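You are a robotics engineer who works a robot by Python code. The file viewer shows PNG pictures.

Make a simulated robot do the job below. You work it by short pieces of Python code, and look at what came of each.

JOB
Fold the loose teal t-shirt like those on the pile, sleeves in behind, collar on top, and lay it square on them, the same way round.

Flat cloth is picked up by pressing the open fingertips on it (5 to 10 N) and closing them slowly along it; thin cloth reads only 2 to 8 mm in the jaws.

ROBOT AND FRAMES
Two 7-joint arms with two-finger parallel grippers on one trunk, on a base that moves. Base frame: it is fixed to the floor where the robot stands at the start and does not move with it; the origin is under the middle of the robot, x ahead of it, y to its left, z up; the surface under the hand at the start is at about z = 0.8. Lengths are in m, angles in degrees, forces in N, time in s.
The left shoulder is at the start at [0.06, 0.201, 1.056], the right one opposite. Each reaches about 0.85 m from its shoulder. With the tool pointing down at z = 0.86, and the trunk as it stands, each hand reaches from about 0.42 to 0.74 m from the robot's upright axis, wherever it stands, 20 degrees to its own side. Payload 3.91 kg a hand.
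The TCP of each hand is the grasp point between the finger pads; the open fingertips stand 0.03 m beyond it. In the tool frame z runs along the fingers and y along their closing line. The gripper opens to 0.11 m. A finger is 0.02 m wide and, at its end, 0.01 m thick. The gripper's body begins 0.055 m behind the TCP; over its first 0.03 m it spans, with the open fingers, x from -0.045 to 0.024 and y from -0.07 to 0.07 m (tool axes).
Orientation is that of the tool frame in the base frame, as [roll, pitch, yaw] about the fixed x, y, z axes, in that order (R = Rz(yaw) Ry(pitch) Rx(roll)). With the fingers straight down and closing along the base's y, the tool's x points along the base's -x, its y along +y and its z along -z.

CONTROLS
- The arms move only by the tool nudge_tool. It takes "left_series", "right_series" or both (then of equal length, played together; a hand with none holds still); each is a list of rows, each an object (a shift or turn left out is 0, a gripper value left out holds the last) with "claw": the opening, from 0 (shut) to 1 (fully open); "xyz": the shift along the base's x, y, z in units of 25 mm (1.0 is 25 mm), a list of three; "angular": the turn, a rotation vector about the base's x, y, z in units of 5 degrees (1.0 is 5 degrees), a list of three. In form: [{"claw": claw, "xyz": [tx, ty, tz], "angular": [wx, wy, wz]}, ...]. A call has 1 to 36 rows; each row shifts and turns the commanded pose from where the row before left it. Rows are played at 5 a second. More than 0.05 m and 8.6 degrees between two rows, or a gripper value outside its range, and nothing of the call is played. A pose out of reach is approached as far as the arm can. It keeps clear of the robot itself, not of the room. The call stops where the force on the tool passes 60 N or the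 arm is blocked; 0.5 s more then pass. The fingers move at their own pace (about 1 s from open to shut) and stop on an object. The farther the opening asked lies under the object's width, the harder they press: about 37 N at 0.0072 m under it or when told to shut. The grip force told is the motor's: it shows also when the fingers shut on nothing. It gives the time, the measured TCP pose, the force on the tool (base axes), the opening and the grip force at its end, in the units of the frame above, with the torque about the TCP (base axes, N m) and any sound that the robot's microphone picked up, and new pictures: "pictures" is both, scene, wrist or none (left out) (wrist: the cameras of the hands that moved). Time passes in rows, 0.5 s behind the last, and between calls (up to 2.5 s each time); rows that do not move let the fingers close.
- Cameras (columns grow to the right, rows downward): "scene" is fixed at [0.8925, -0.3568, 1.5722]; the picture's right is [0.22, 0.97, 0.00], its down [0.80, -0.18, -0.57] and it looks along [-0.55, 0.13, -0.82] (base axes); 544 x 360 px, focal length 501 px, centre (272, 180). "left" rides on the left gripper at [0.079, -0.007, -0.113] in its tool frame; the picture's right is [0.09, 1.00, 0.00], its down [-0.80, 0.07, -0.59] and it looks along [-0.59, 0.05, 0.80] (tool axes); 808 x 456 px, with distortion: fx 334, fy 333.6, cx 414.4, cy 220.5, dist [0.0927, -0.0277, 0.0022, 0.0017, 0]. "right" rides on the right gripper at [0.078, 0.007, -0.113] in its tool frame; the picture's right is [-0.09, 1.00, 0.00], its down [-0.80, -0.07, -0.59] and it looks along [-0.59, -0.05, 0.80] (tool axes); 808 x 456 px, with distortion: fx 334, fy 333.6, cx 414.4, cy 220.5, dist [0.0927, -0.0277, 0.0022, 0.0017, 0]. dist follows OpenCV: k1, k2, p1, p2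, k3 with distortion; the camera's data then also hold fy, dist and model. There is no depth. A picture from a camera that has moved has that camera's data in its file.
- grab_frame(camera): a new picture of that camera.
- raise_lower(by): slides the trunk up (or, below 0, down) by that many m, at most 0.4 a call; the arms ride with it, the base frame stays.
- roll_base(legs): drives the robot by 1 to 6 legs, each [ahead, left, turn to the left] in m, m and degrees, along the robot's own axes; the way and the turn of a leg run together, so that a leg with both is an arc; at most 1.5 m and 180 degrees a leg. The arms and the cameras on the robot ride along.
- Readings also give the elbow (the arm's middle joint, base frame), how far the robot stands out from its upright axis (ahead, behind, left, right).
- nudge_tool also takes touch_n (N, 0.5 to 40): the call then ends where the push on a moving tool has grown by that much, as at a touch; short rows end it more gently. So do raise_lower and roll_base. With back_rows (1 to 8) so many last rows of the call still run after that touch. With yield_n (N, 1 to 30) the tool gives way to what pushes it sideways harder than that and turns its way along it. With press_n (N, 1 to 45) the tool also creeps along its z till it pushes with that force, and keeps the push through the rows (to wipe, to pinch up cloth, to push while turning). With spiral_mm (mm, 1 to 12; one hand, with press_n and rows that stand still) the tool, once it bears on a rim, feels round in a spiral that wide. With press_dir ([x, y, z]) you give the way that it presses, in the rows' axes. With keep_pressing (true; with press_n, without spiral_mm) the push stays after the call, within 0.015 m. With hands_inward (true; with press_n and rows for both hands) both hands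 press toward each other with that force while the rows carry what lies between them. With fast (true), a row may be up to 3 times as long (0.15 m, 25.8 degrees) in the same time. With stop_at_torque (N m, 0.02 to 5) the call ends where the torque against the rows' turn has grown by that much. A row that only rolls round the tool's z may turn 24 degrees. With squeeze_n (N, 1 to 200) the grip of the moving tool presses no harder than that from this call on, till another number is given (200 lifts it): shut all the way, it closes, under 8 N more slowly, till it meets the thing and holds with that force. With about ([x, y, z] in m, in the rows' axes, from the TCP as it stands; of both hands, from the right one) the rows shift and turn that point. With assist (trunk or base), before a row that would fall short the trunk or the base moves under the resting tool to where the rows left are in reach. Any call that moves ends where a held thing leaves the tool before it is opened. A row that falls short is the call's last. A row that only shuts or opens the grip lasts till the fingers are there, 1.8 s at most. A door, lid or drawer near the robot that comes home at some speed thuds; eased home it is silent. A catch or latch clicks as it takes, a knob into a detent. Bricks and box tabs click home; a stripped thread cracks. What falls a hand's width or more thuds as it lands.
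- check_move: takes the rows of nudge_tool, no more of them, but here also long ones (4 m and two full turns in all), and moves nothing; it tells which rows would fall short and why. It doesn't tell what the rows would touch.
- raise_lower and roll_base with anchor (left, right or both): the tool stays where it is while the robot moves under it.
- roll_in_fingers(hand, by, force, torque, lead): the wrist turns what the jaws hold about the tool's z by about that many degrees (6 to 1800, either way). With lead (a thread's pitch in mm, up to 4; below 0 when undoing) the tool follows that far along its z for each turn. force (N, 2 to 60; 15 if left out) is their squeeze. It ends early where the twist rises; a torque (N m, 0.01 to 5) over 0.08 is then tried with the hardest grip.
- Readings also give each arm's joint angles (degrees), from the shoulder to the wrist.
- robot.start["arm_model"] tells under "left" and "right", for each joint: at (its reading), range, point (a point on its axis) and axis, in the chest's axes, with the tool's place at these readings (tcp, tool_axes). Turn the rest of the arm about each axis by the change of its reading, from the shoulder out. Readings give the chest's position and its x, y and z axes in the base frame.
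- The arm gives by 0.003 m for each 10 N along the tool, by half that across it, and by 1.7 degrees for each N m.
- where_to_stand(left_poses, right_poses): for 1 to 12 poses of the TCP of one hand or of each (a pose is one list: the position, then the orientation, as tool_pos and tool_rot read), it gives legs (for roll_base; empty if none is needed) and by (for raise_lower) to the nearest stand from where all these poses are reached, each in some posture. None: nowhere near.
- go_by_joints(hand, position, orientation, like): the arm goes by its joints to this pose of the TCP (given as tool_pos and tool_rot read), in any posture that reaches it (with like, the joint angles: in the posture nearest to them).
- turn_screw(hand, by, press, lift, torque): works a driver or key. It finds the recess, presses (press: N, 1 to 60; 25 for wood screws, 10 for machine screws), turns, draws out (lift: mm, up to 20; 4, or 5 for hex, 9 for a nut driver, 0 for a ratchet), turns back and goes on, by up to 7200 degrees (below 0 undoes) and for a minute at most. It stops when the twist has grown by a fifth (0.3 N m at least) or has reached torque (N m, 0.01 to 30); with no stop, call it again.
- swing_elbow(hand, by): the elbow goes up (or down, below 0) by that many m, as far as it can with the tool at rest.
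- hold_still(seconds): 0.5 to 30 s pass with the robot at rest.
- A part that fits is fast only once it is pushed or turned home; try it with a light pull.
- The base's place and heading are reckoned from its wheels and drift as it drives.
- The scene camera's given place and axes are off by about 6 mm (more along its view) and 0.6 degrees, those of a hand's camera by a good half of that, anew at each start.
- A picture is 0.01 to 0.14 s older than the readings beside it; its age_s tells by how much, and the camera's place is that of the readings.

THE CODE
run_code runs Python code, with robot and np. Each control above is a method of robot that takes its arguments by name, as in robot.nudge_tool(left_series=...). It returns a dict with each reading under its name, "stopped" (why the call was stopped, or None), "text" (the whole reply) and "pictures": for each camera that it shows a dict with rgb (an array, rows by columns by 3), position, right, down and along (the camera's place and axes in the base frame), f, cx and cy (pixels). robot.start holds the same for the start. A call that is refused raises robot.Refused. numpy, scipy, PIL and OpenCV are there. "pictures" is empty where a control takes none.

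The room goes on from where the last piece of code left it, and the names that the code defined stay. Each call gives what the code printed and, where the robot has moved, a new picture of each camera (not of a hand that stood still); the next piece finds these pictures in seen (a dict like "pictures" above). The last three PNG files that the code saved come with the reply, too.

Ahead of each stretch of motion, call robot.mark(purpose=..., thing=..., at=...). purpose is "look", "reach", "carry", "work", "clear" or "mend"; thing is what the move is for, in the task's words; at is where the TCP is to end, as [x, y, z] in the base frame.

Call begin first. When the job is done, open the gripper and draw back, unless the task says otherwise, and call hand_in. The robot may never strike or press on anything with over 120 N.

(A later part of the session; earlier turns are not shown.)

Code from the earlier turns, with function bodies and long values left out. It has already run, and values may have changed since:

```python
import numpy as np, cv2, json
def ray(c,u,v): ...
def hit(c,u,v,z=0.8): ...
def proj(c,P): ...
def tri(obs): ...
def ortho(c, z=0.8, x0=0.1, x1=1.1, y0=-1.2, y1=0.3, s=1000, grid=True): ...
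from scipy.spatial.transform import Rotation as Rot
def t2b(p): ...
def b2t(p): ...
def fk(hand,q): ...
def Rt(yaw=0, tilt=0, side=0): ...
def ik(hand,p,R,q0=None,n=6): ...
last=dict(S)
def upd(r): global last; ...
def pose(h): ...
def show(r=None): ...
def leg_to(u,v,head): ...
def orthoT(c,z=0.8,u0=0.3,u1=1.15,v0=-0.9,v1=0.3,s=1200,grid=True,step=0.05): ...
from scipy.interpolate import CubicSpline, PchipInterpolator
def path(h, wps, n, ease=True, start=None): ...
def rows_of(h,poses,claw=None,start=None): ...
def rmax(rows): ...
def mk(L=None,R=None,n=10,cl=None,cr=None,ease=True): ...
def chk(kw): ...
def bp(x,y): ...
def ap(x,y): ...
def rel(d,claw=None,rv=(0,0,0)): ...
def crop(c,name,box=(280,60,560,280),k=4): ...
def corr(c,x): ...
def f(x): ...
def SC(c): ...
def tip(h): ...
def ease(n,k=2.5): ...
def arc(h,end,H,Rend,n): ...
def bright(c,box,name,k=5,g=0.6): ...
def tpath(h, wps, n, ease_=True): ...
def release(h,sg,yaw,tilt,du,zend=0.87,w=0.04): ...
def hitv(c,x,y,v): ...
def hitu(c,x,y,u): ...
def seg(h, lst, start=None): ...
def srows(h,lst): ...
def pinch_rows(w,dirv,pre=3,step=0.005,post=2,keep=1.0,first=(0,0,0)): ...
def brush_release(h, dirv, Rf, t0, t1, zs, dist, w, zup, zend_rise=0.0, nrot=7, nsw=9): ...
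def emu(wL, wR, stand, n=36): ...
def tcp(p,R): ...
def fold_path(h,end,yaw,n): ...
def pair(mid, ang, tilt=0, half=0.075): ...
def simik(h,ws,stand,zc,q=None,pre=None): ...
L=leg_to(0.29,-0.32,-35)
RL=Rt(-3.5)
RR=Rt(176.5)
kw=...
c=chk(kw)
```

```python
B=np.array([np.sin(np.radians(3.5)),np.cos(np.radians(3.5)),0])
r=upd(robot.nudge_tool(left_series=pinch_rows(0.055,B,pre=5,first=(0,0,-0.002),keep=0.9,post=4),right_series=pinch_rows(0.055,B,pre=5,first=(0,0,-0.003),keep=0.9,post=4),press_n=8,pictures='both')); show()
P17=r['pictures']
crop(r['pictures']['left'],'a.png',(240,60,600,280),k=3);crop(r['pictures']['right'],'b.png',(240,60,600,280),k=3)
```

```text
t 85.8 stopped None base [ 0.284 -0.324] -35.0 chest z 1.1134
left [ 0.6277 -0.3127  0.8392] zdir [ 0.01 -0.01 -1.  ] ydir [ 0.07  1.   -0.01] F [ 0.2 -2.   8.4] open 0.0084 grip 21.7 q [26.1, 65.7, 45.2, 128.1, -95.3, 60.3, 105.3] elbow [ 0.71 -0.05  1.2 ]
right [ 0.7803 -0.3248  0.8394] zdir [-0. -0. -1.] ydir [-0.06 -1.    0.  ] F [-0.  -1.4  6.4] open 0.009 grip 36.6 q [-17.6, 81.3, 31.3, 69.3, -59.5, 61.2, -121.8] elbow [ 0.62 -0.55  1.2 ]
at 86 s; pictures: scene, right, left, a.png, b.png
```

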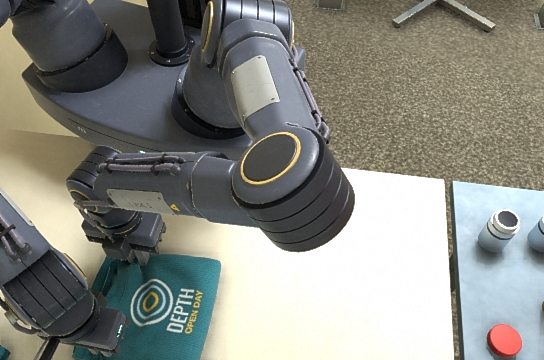

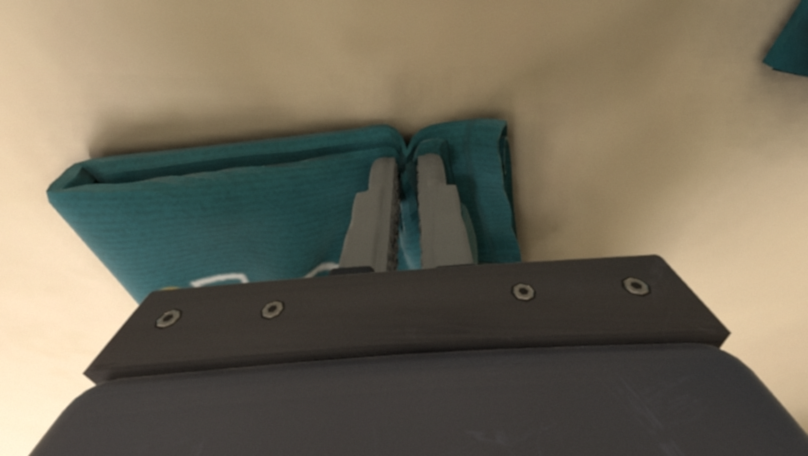

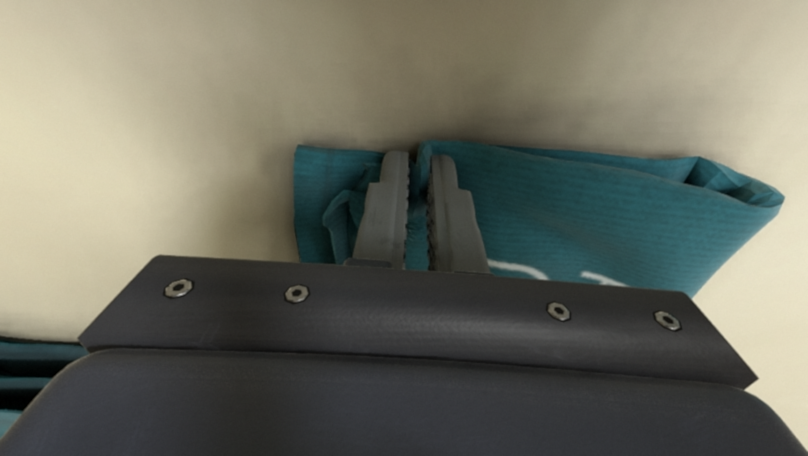

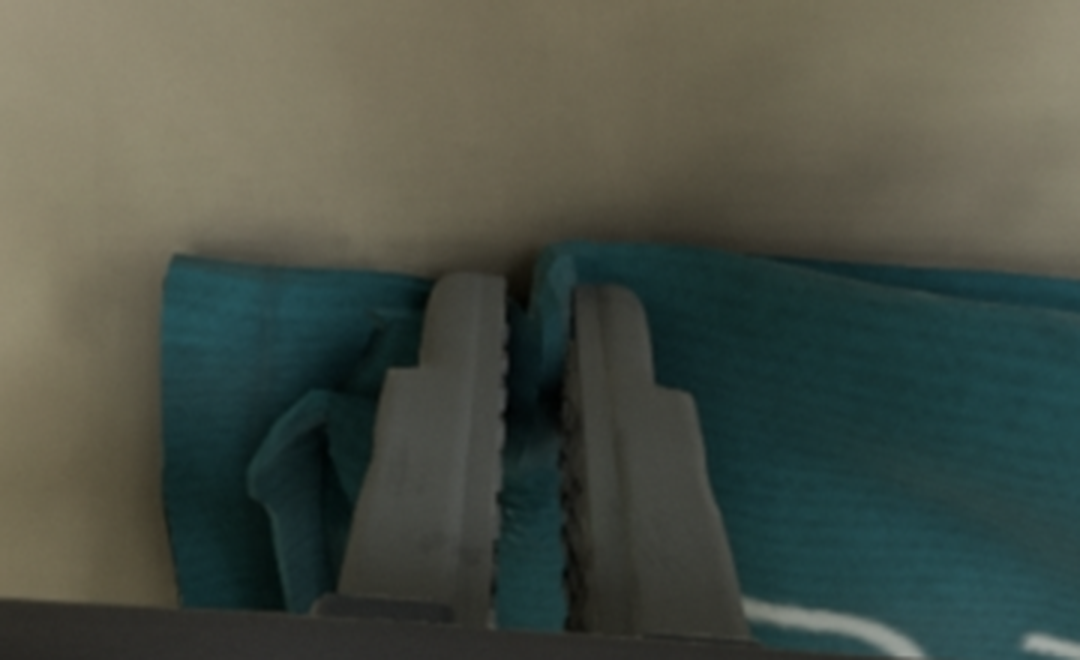

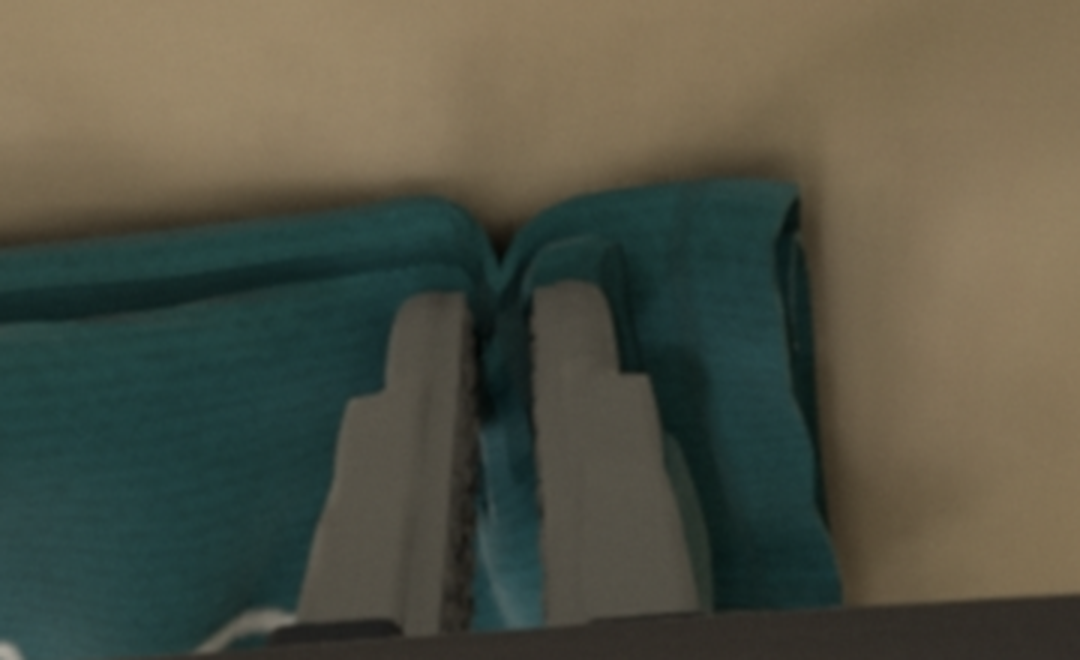

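```python
G0={h:(tip(h),pose(h)[1]) for h in ('left','right')}
M0=(G0['left'][0]+G0['right'][0])/2; ANG0=86.7
def Fr(ang,tilt): return Rot.from_euler('z',ang,degrees=True).as_matrix()@Rot.from_euler('y',-tilt,degrees=True).as_matrix()
def hand_at(h,mid,ang,tilt):
    D=Fr(ang,tilt)@Fr(ANG0,0).T; p=np.array(mid)+D@(G0[h][0]-M0); R=D@G0[h][1]
    return p-0.03*R[:,2],R
state=np.r_[M0,ANG0,0]
def carry(keys,n,ease_=True):
    K=np.array([state]+[np.array(k,float) for k in keys])
    d=np.maximum(np.linalg.norm(np.diff(K[:,:3],axis=0),axis=1),0.004*np.abs(np.diff(K[:,3:],axis=0)).max(1)); s=np.r_[0,np.cumsum(d)]; s/=s[-1]
    f=PchipInterpolator(s,K); ts=np.clip(ease(n),0,1) if ease_ else np.arange(1,n+1)/n
    return {h+'_series':rows_of(h,[hand_at(h,f(t)[:3],f(t)[3],f(t)[4]) for t in ts],0) for h in ('left','right')},K[-1]
print(M0)
kw,st=carry([[M0[0]+0.001,M0[1]+0.012,0.875,ANG0,0]],7)
c=chk(kw)
if 'every row' in c['text']:
    robot.mark(purpose='carry',thing='folded t-shirt, onto the pile',at=list(t2b([0.86,-0.512,0.895])))
    r=upd(robot.nudge_tool(**kw,pictures='both')); show(); state=st
    P18=r['pictures']
    crop(r['pictures']['left'],'a.png',(240,40,720,280),k=3);crop(r['pictures']['right'],'b.png',(120,40,600,280),k=3)
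```

```text
[ 0.70411488 -0.31889656  0.80930119]
{'left_series': (np.float64(0.014), np.float64(0.0)), 'right_series': (np.float64(0.014), np.float64(0.0))}
every row is in reach
t 87.7 stopped None base [ 0.284 -0.324] -35.0 chest z 1.1142
left [ 0.6281 -0.2989  0.9027] zdir [ 0.   -0.01 -1.  ] ydir [ 0.06  1.   -0.01] F [ 0.4 -0.3 -0.5] open 0.0084 grip 21.1 q [29.1, 54.8, 54.8, 131.0, -81.5, 62.7, 98.4] elbow [ 0.68 -0.03  1.25]
right [ 0.7812 -0.3119  0.9022] zdir [-0.  0. -1.] ydir [-0.06 -1.   -0.  ] F [ 0.5  0.5 -0.3] open 0.0087 grip 36.5 q [-19.9, 75.8, 34.1, 69.0, -55.8, 67.0, -122.4] elbow [ 0.61 -0.55  1.23]
at 88 s; pictures: scene, right, left, a.png, b.png
```

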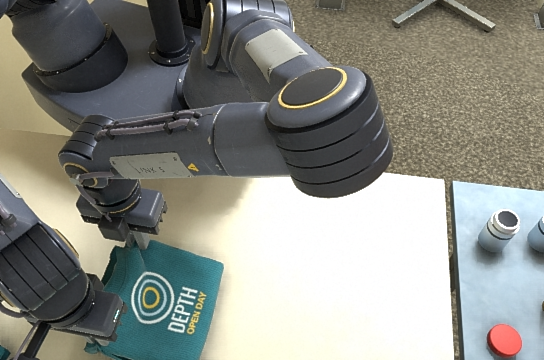

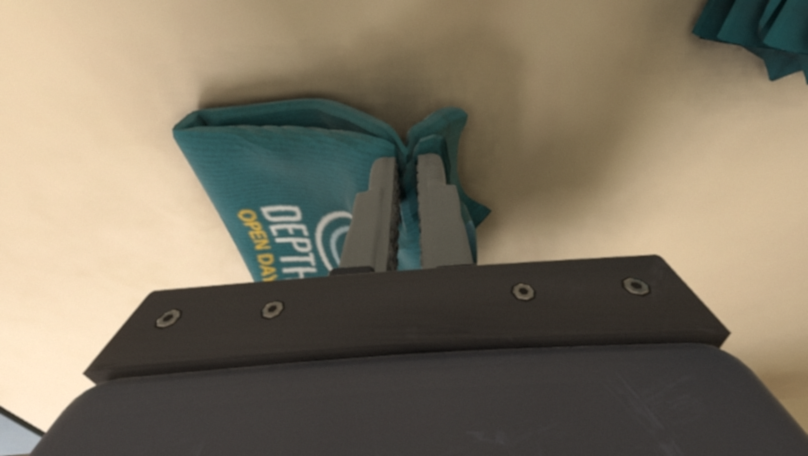

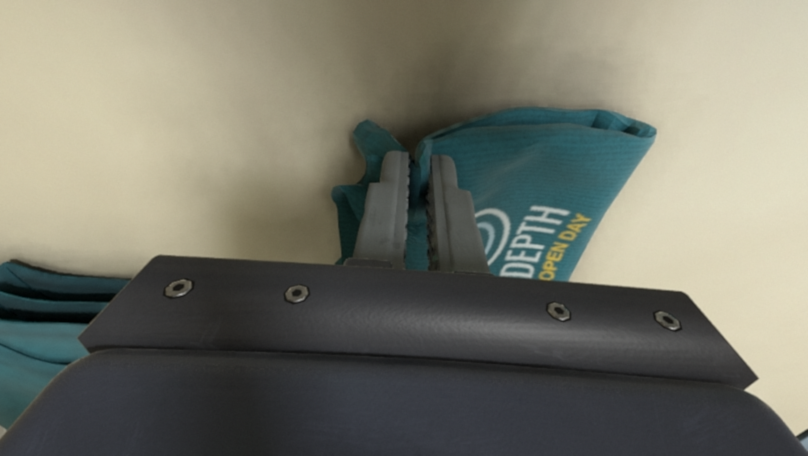

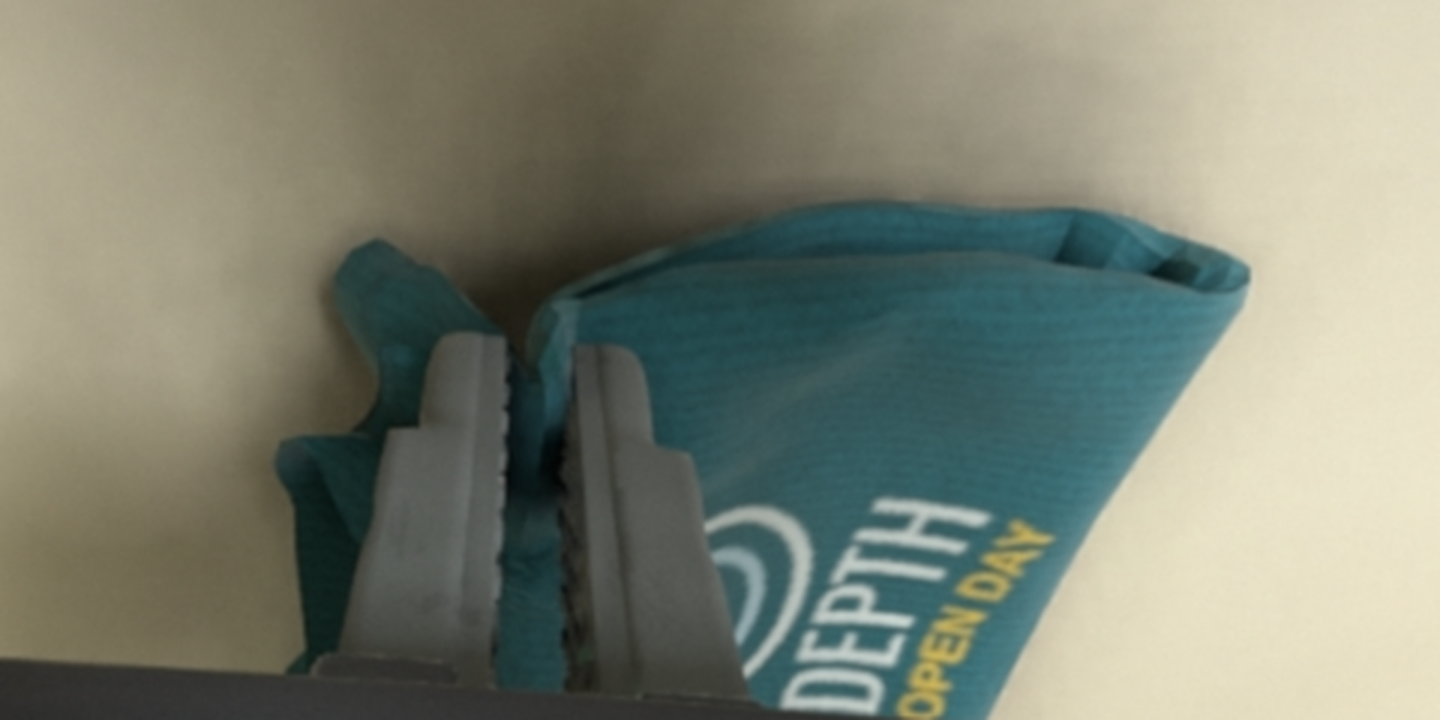

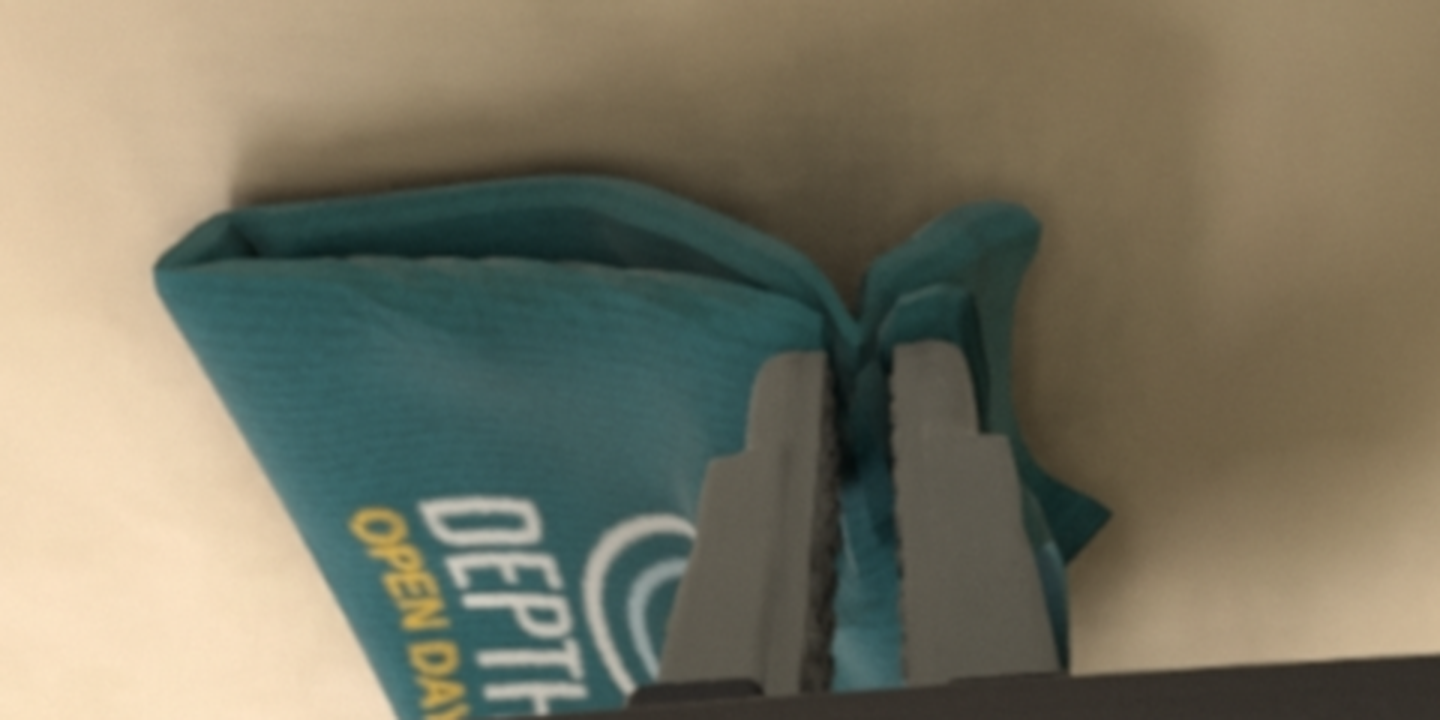

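```python
kw,st=carry([[0.71,-0.28,0.99,82,0],[0.77,-0.38,1.055,48,5],[0.88,-0.53,1.06,10,14],[0.962,-0.598,1.05,-7,22]],27)
c=chk(kw)
if 'every row' in c['text']:
    r=upd(robot.nudge_tool(**kw,pictures='both')); show(); state=st; print(last['stands out'])
    P19=r['pictures']
    orthoT(P19['left'],z=0.852,u0=0.7,u1=1.1,v0=-0.76,v1=-0.42,s=2500,step=0.02).save('a.png')
    orthoT(P19['right'],z=0.852,u0=0.7,u1=1.1,v0=-0.76,v1=-0.42,s=2500,step=0.02).save('b.png')
```

```text
{'left_series': (np.float64(0.026), np.float64(6.9)), 'right_series': (np.float64(0.032), np.float64(6.9))}
every row is in reach
t 95.3 stopped None base [ 0.284 -0.324] -35.0 chest z 1.1138
left [ 0.9626 -0.5207  1.078 ] zdir [ 0.37 -0.05 -0.93] ydir [ 0.92 -0.12  0.37] F [ 0.1 -0.3 -0.4] open 0.0078 grip 19.0 q [-11.2, 75.6, 61.3, 32.6, -89.6, 85.0, -44.7] elbow [ 0.7  -0.26  1.22]
right [ 0.9409 -0.6724  1.0775] zdir [ 0.36 -0.05 -0.93] ydir [-0.92  0.12 -0.37] F [ 0.4  1.1 -0.1] open 0.0072 grip 30.6 q [0.6, 57.1, 23.7, 44.4, -43.6, 65.8, -78.7] elbow [ 0.55 -0.68  1.28]
[0.75, 0.29, 0.29, 0.34]
at 96 s; pictures: scene, right, left, a.png, b.png
```

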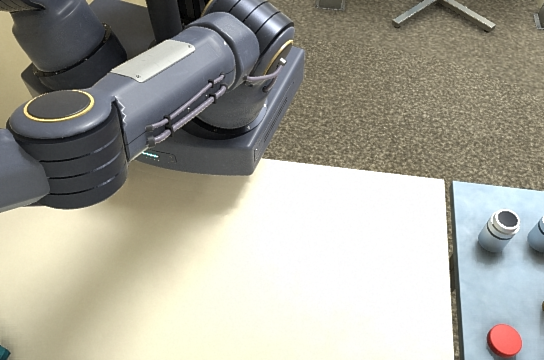

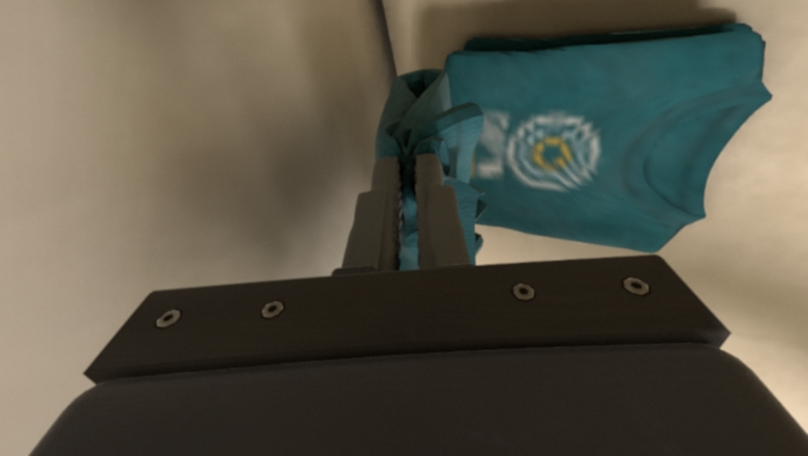

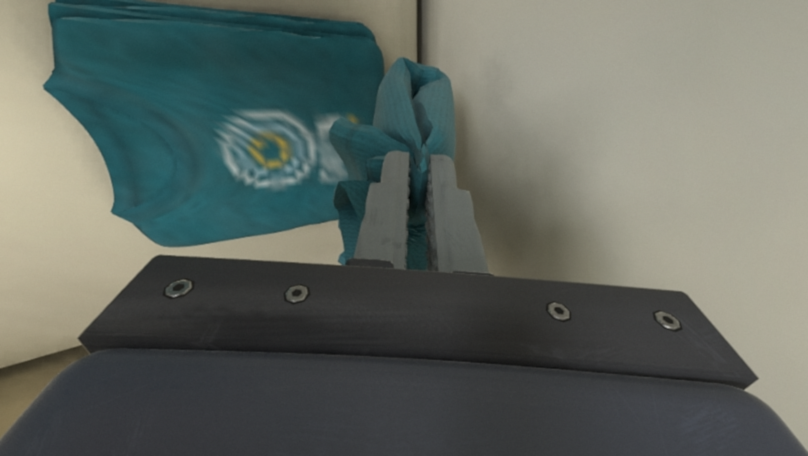

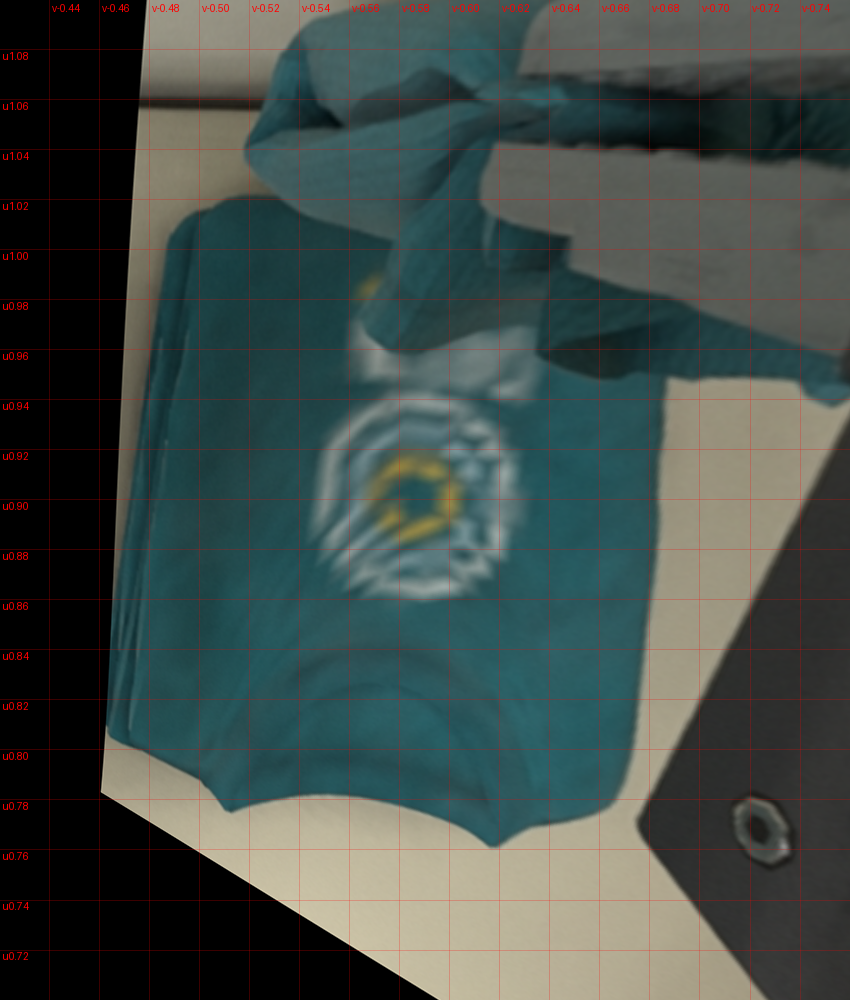

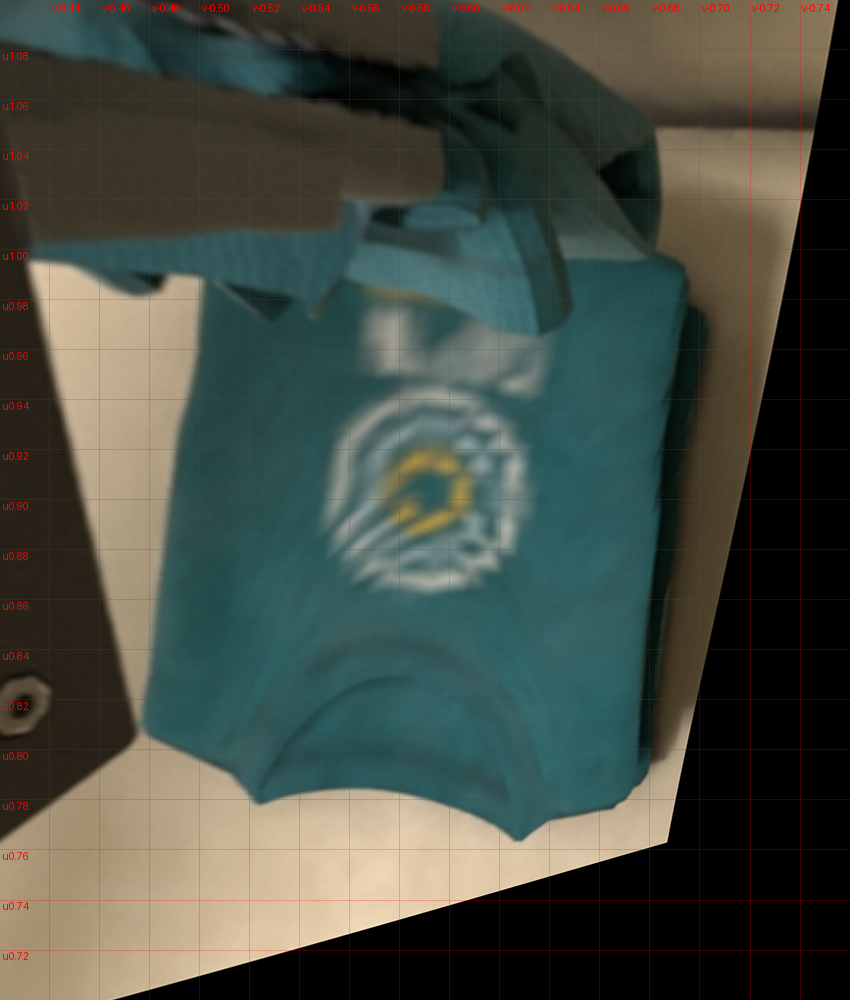

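```python
Lc,Rc=P19['left'],P19['right']
pp={}
for n,a,b in [('logo',(269,150),(551,154)),('tip L',(43,87),(705,216)),('tip R',(111,211),(772,97)),('sh L',(53,14),(658,251)),('sh R',(160,245),(762,45))]:
    P,e=tri([(Lc,*a),(Rc,*b)]); pp[n]=b2t(P); print(n,pp[n].round(3),np.round(e,4))
for z in (0.845,):
    for n,c,p in [('far L',Lc,(374,40)),('far Lend',Lc,(384,65)),('far R',Rc,(450,55)),('far Rend',Rc,(446,68)),('left edge',Lc,(220,27)),('left edge',Rc,(560,237)),('right edge',Rc,(600,45)),('right edge',Lc,(270,232))]:
        print(n,b2t(hit(c,*p,z)).round(3))
print('bottom L',[hitv(Lc,*p,-0.51).round(3) for p in [(402,58),(440,67)]])
print('bottom R',[hitv(Rc,*p,-0.697).round(3) for p in [(400,76),(443,70)]])
print('tail L',hitv(Lc,333,122,-0.505).round(3),'tail R',hitv(Rc,478,106,-0.69).round(3))
print('wall',b2t(hit(Lc,420,10,0.8)).round(3),b2t(hit(Rc,380,10,0.8)).round(3))
crop(Lc,'a.png',(280,30,520,280),k=4);crop(Rc,'b.png',(300,30,540,280),k=4)
```

```text
logo [ 0.902 -0.588  0.846] [0.002 0.002]
tip L [ 0.772 -0.514  0.839] [0.0023 0.0023]
tip R [ 0.757 -0.623  0.84 ] [0.0016 0.0016]
sh L [ 0.802 -0.471  0.842] [0.0008 0.0008]
sh R [ 0.778 -0.663  0.852] [0.0002 0.0002]
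far L [ 1.017 -0.503  0.845]
far Lend [ 1.025 -0.525  0.845]
far R [ 0.994 -0.692  0.845]
far Rend [ 0.999 -0.681  0.845]
left edge [ 0.896 -0.484  0.845]
left edge [ 0.893 -0.483  0.845]
right edge [ 0.871 -0.679  0.845]
right edge [ 0.872 -0.686  0.845]
bottom L [array([ 1.028, -0.51 ,  0.888]), array([ 1.045, -0.51 ,  0.928])]
bottom R [array([ 1.006, -0.697,  0.931]), array([ 0.971, -0.697,  0.933])]
tail L [ 0.946 -0.505  1.01 ] tail R [ 0.93  -0.69   1.001]
wall [ 1.081 -0.49   0.8  ] [ 1.078 -0.738  0.8  ]
at 96 s; pictures: a.png, b.png
```

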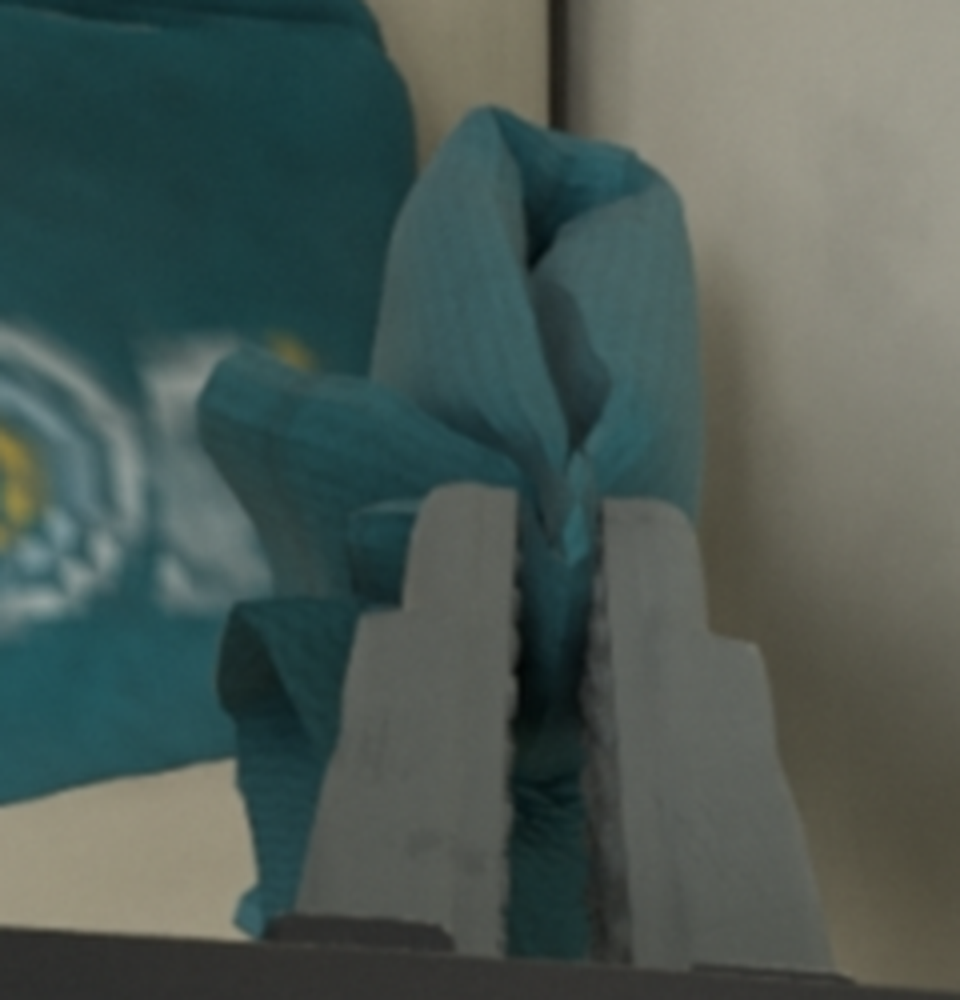

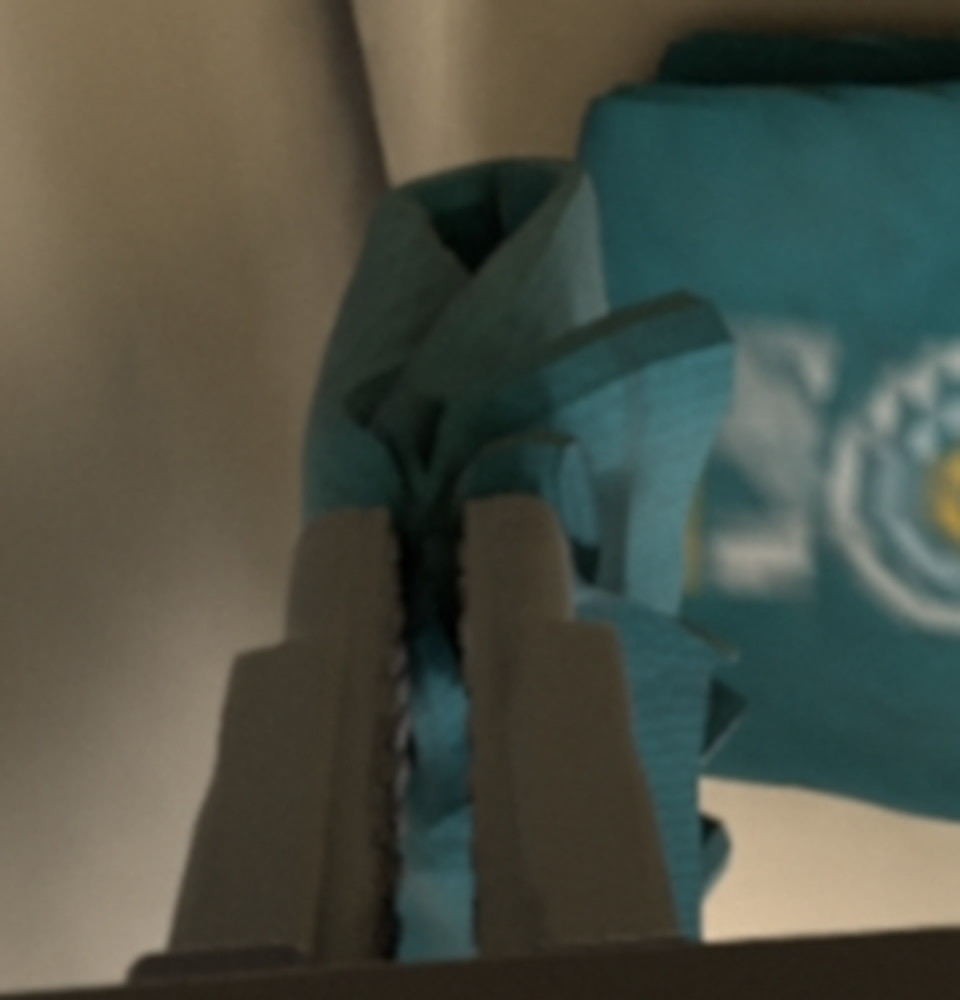

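```python
AX=-7.5
def onax(u,z,tilt): return [u,-0.585+(u-0.888)*np.tan(np.radians(AX)),z,AX,tilt]
kw,st=carry([onax(0.945,0.994,24),onax(0.906,0.957,17),onax(0.874,0.922,2),onax(0.860,0.900,-10)],18)
c=chk(kw)
if 'every row' in c['text']:
    r=upd(robot.nudge_tool(**kw,pictures='both')); show(); state=st; print(last['stands out'])
    P20=r['pictures']
    crop(P20['left'],'a.png',(180,0,720,280),k=3);crop(P20['right'],'b.png',(100,0,640,280),k=3)
```

```text
{'left_series': (np.float64(0.015), np.float64(3.8)), 'right_series': (np.float64(0.015), np.float64(3.8))}
every row is in reach
t 99.6 stopped None base [ 0.284 -0.324] -35.0 chest z 1.1147
left [ 0.8766 -0.5065  0.9293] zdir [-0.18  0.01 -0.98] ydir [ 0.97 -0.14 -0.18] F [ 0.3 -0.2  0.3] open 0.0075 grip 18.2 q [-5.5, 88.2, 63.4, 32.0, -74.6, 96.3, -46.3] elbow [ 0.72 -0.26  1.14]
right [ 0.8529 -0.6573  0.9305] zdir [-0.17  0.03 -0.99] ydir [-0.98  0.13  0.17] F [0.2 0.8 0.6] open 0.0067 grip 28.5 q [3.5, 69.7, 20.8, 43.8, -39.4, 83.9, -79.6] elbow [ 0.58 -0.68  1.22]
[0.72, 0.29, 0.29, 0.34]
at 100 s; pictures: scene, right, left, a.png, b.png
```

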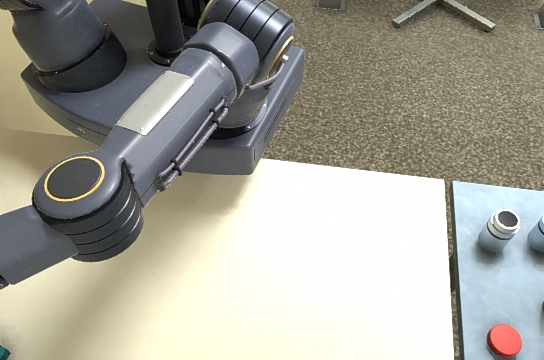

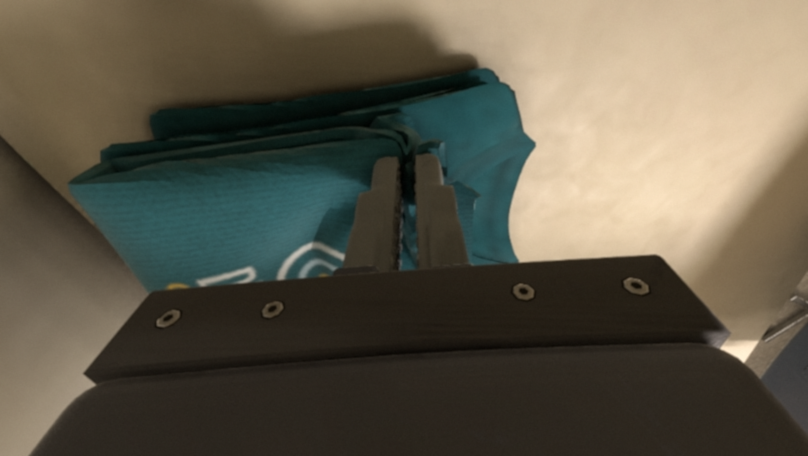

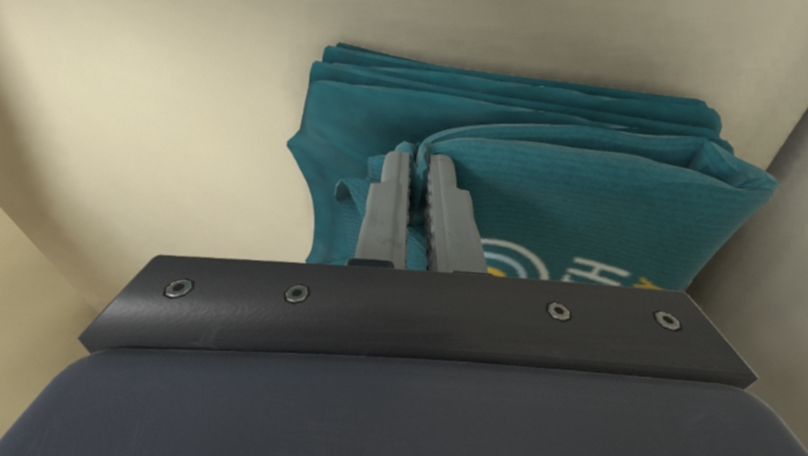

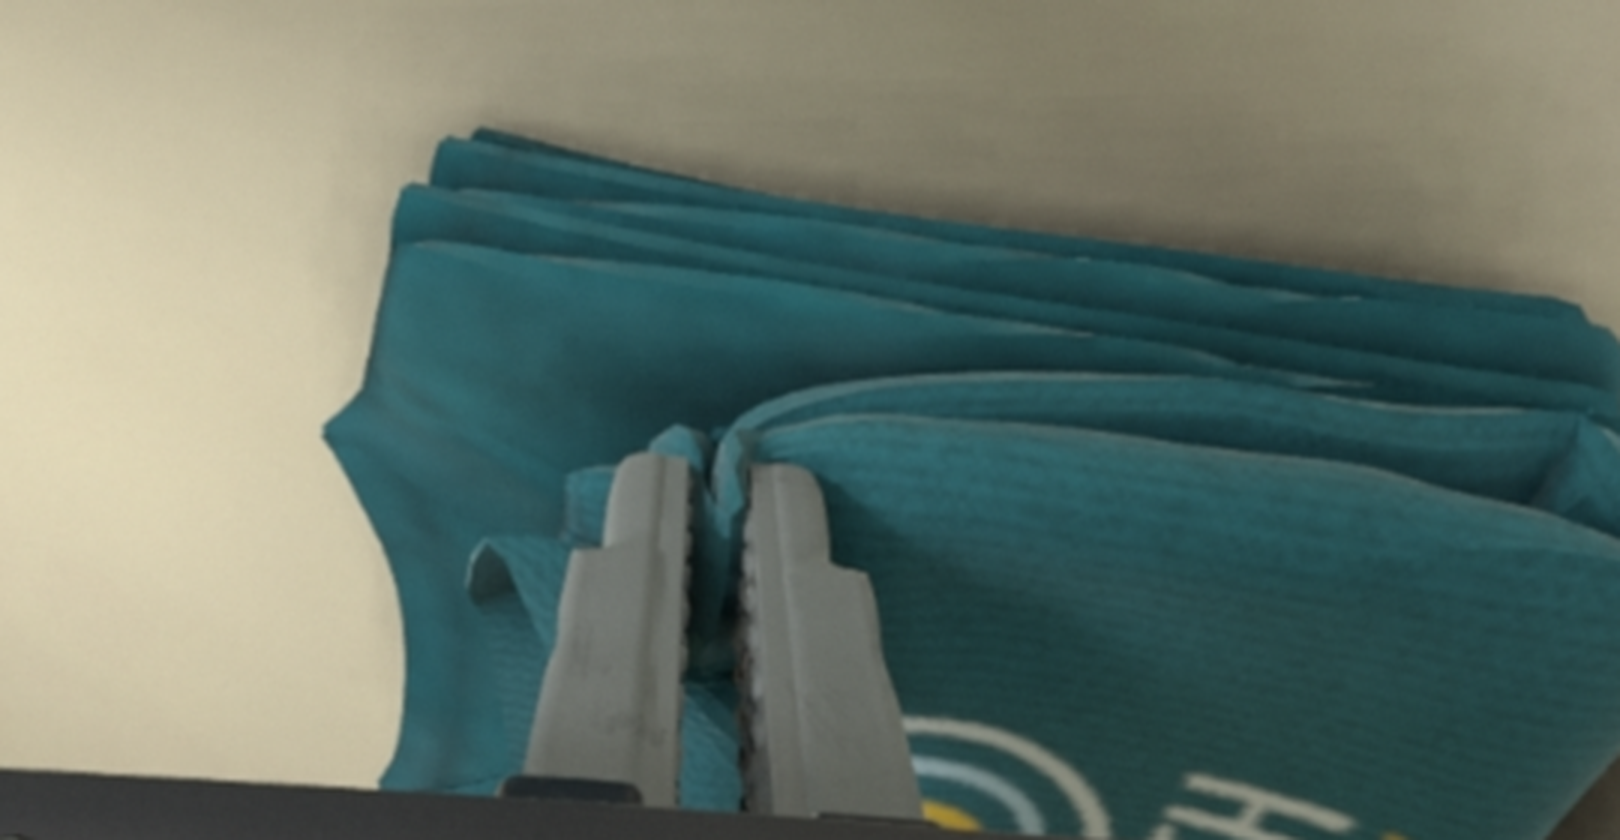

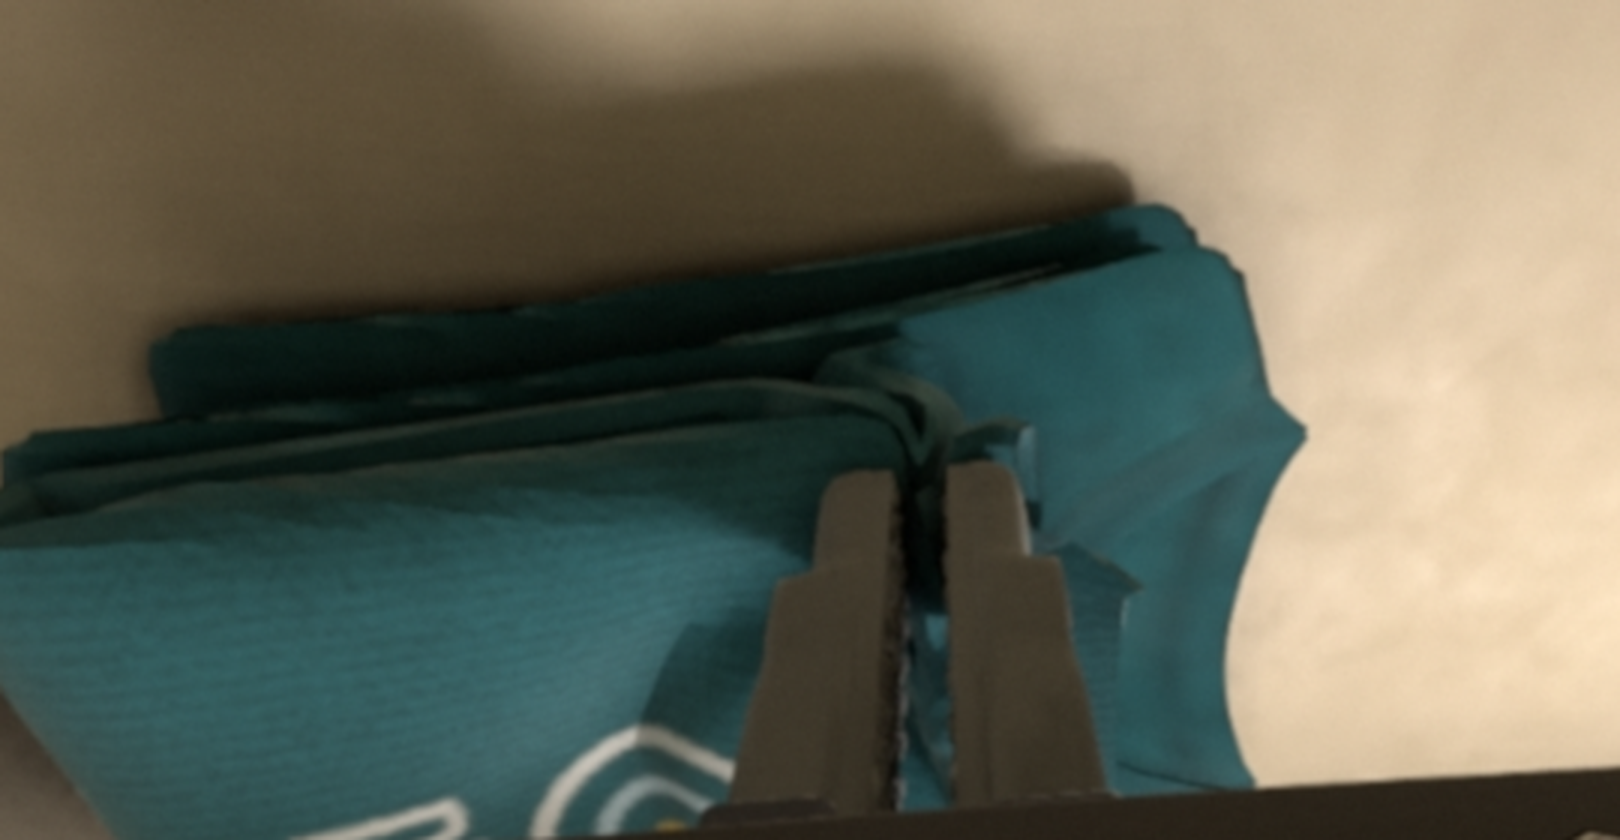

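```python
Lc,Rc=P20['left'],P20['right']
print(b2t(Lc['position']).round(3),b2t(Rc['position']).round(3),tip('left').round(3),tip('right').round(3))
for v in (-0.672,-0.676,-0.68): print('tail R',v,hitv(Rc,372,124,v).round(3),hitv(Rc,392,113,v).round(3))
for z in (0.85,0.86): print('tail R z',b2t(hit(Rc,372,124,z)).round(3),'lower kink L',b2t(hit(Lc,706,140,z)).round(3),'lower kink R',b2t(hit(Rc,108,163,z)).round(3))
for z in (0.865,0.875,0.885): print(z,'upper kink L',b2t(hit(Lc,776,181,z)).round(3),'R',b2t(hit(Rc,68,183,z)).round(3))
print('pile check',b2t(hit(Lc,287,144,0.839)).round(3),b2t(hit(Rc,535,144,0.84)).round(3))
print('ring',b2t(hit(Lc,549,279,0.885)).round(3))
bright(Lc,(320,100,500,280),'a.png',6,0.6);bright(Rc,(320,90,500,280),'b.png',6,0.55)
```

```text
[ 0.902 -0.428  1.042] [ 0.854 -0.738  1.043] [ 0.871 -0.506  0.9  ] [ 0.848 -0.657  0.901]
tail R -0.672 [ 0.861 -0.672  0.858] [ 0.848 -0.672  0.85 ]
tail R -0.676 [ 0.86  -0.676  0.87 ] [ 0.849 -0.676  0.862]
tail R -0.68 [ 0.86  -0.68   0.881] [ 0.849 -0.68   0.874]
tail R z [ 0.861 -0.669  0.85 ] lower kink L [ 1.012 -0.507  0.85 ] lower kink R [ 1.    -0.685  0.85 ]
tail R z [ 0.861 -0.673  0.86 ] lower kink L [ 1.006 -0.503  0.86 ] lower kink R [ 0.992 -0.688  0.86 ]
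0.865 upper kink L [ 1.039 -0.521  0.865] R [ 1.011 -0.685  0.865]
0.875 upper kink L [ 1.031 -0.515  0.875] R [ 1.002 -0.688  0.875]
0.885 upper kink L [ 1.024 -0.51   0.885] R [ 0.993 -0.691  0.885]
pile check [ 0.768 -0.519  0.839] [ 0.758 -0.62   0.84 ]
ring [ 0.948 -0.581  0.885]
at 100 s; pictures: a.png, b.png
```

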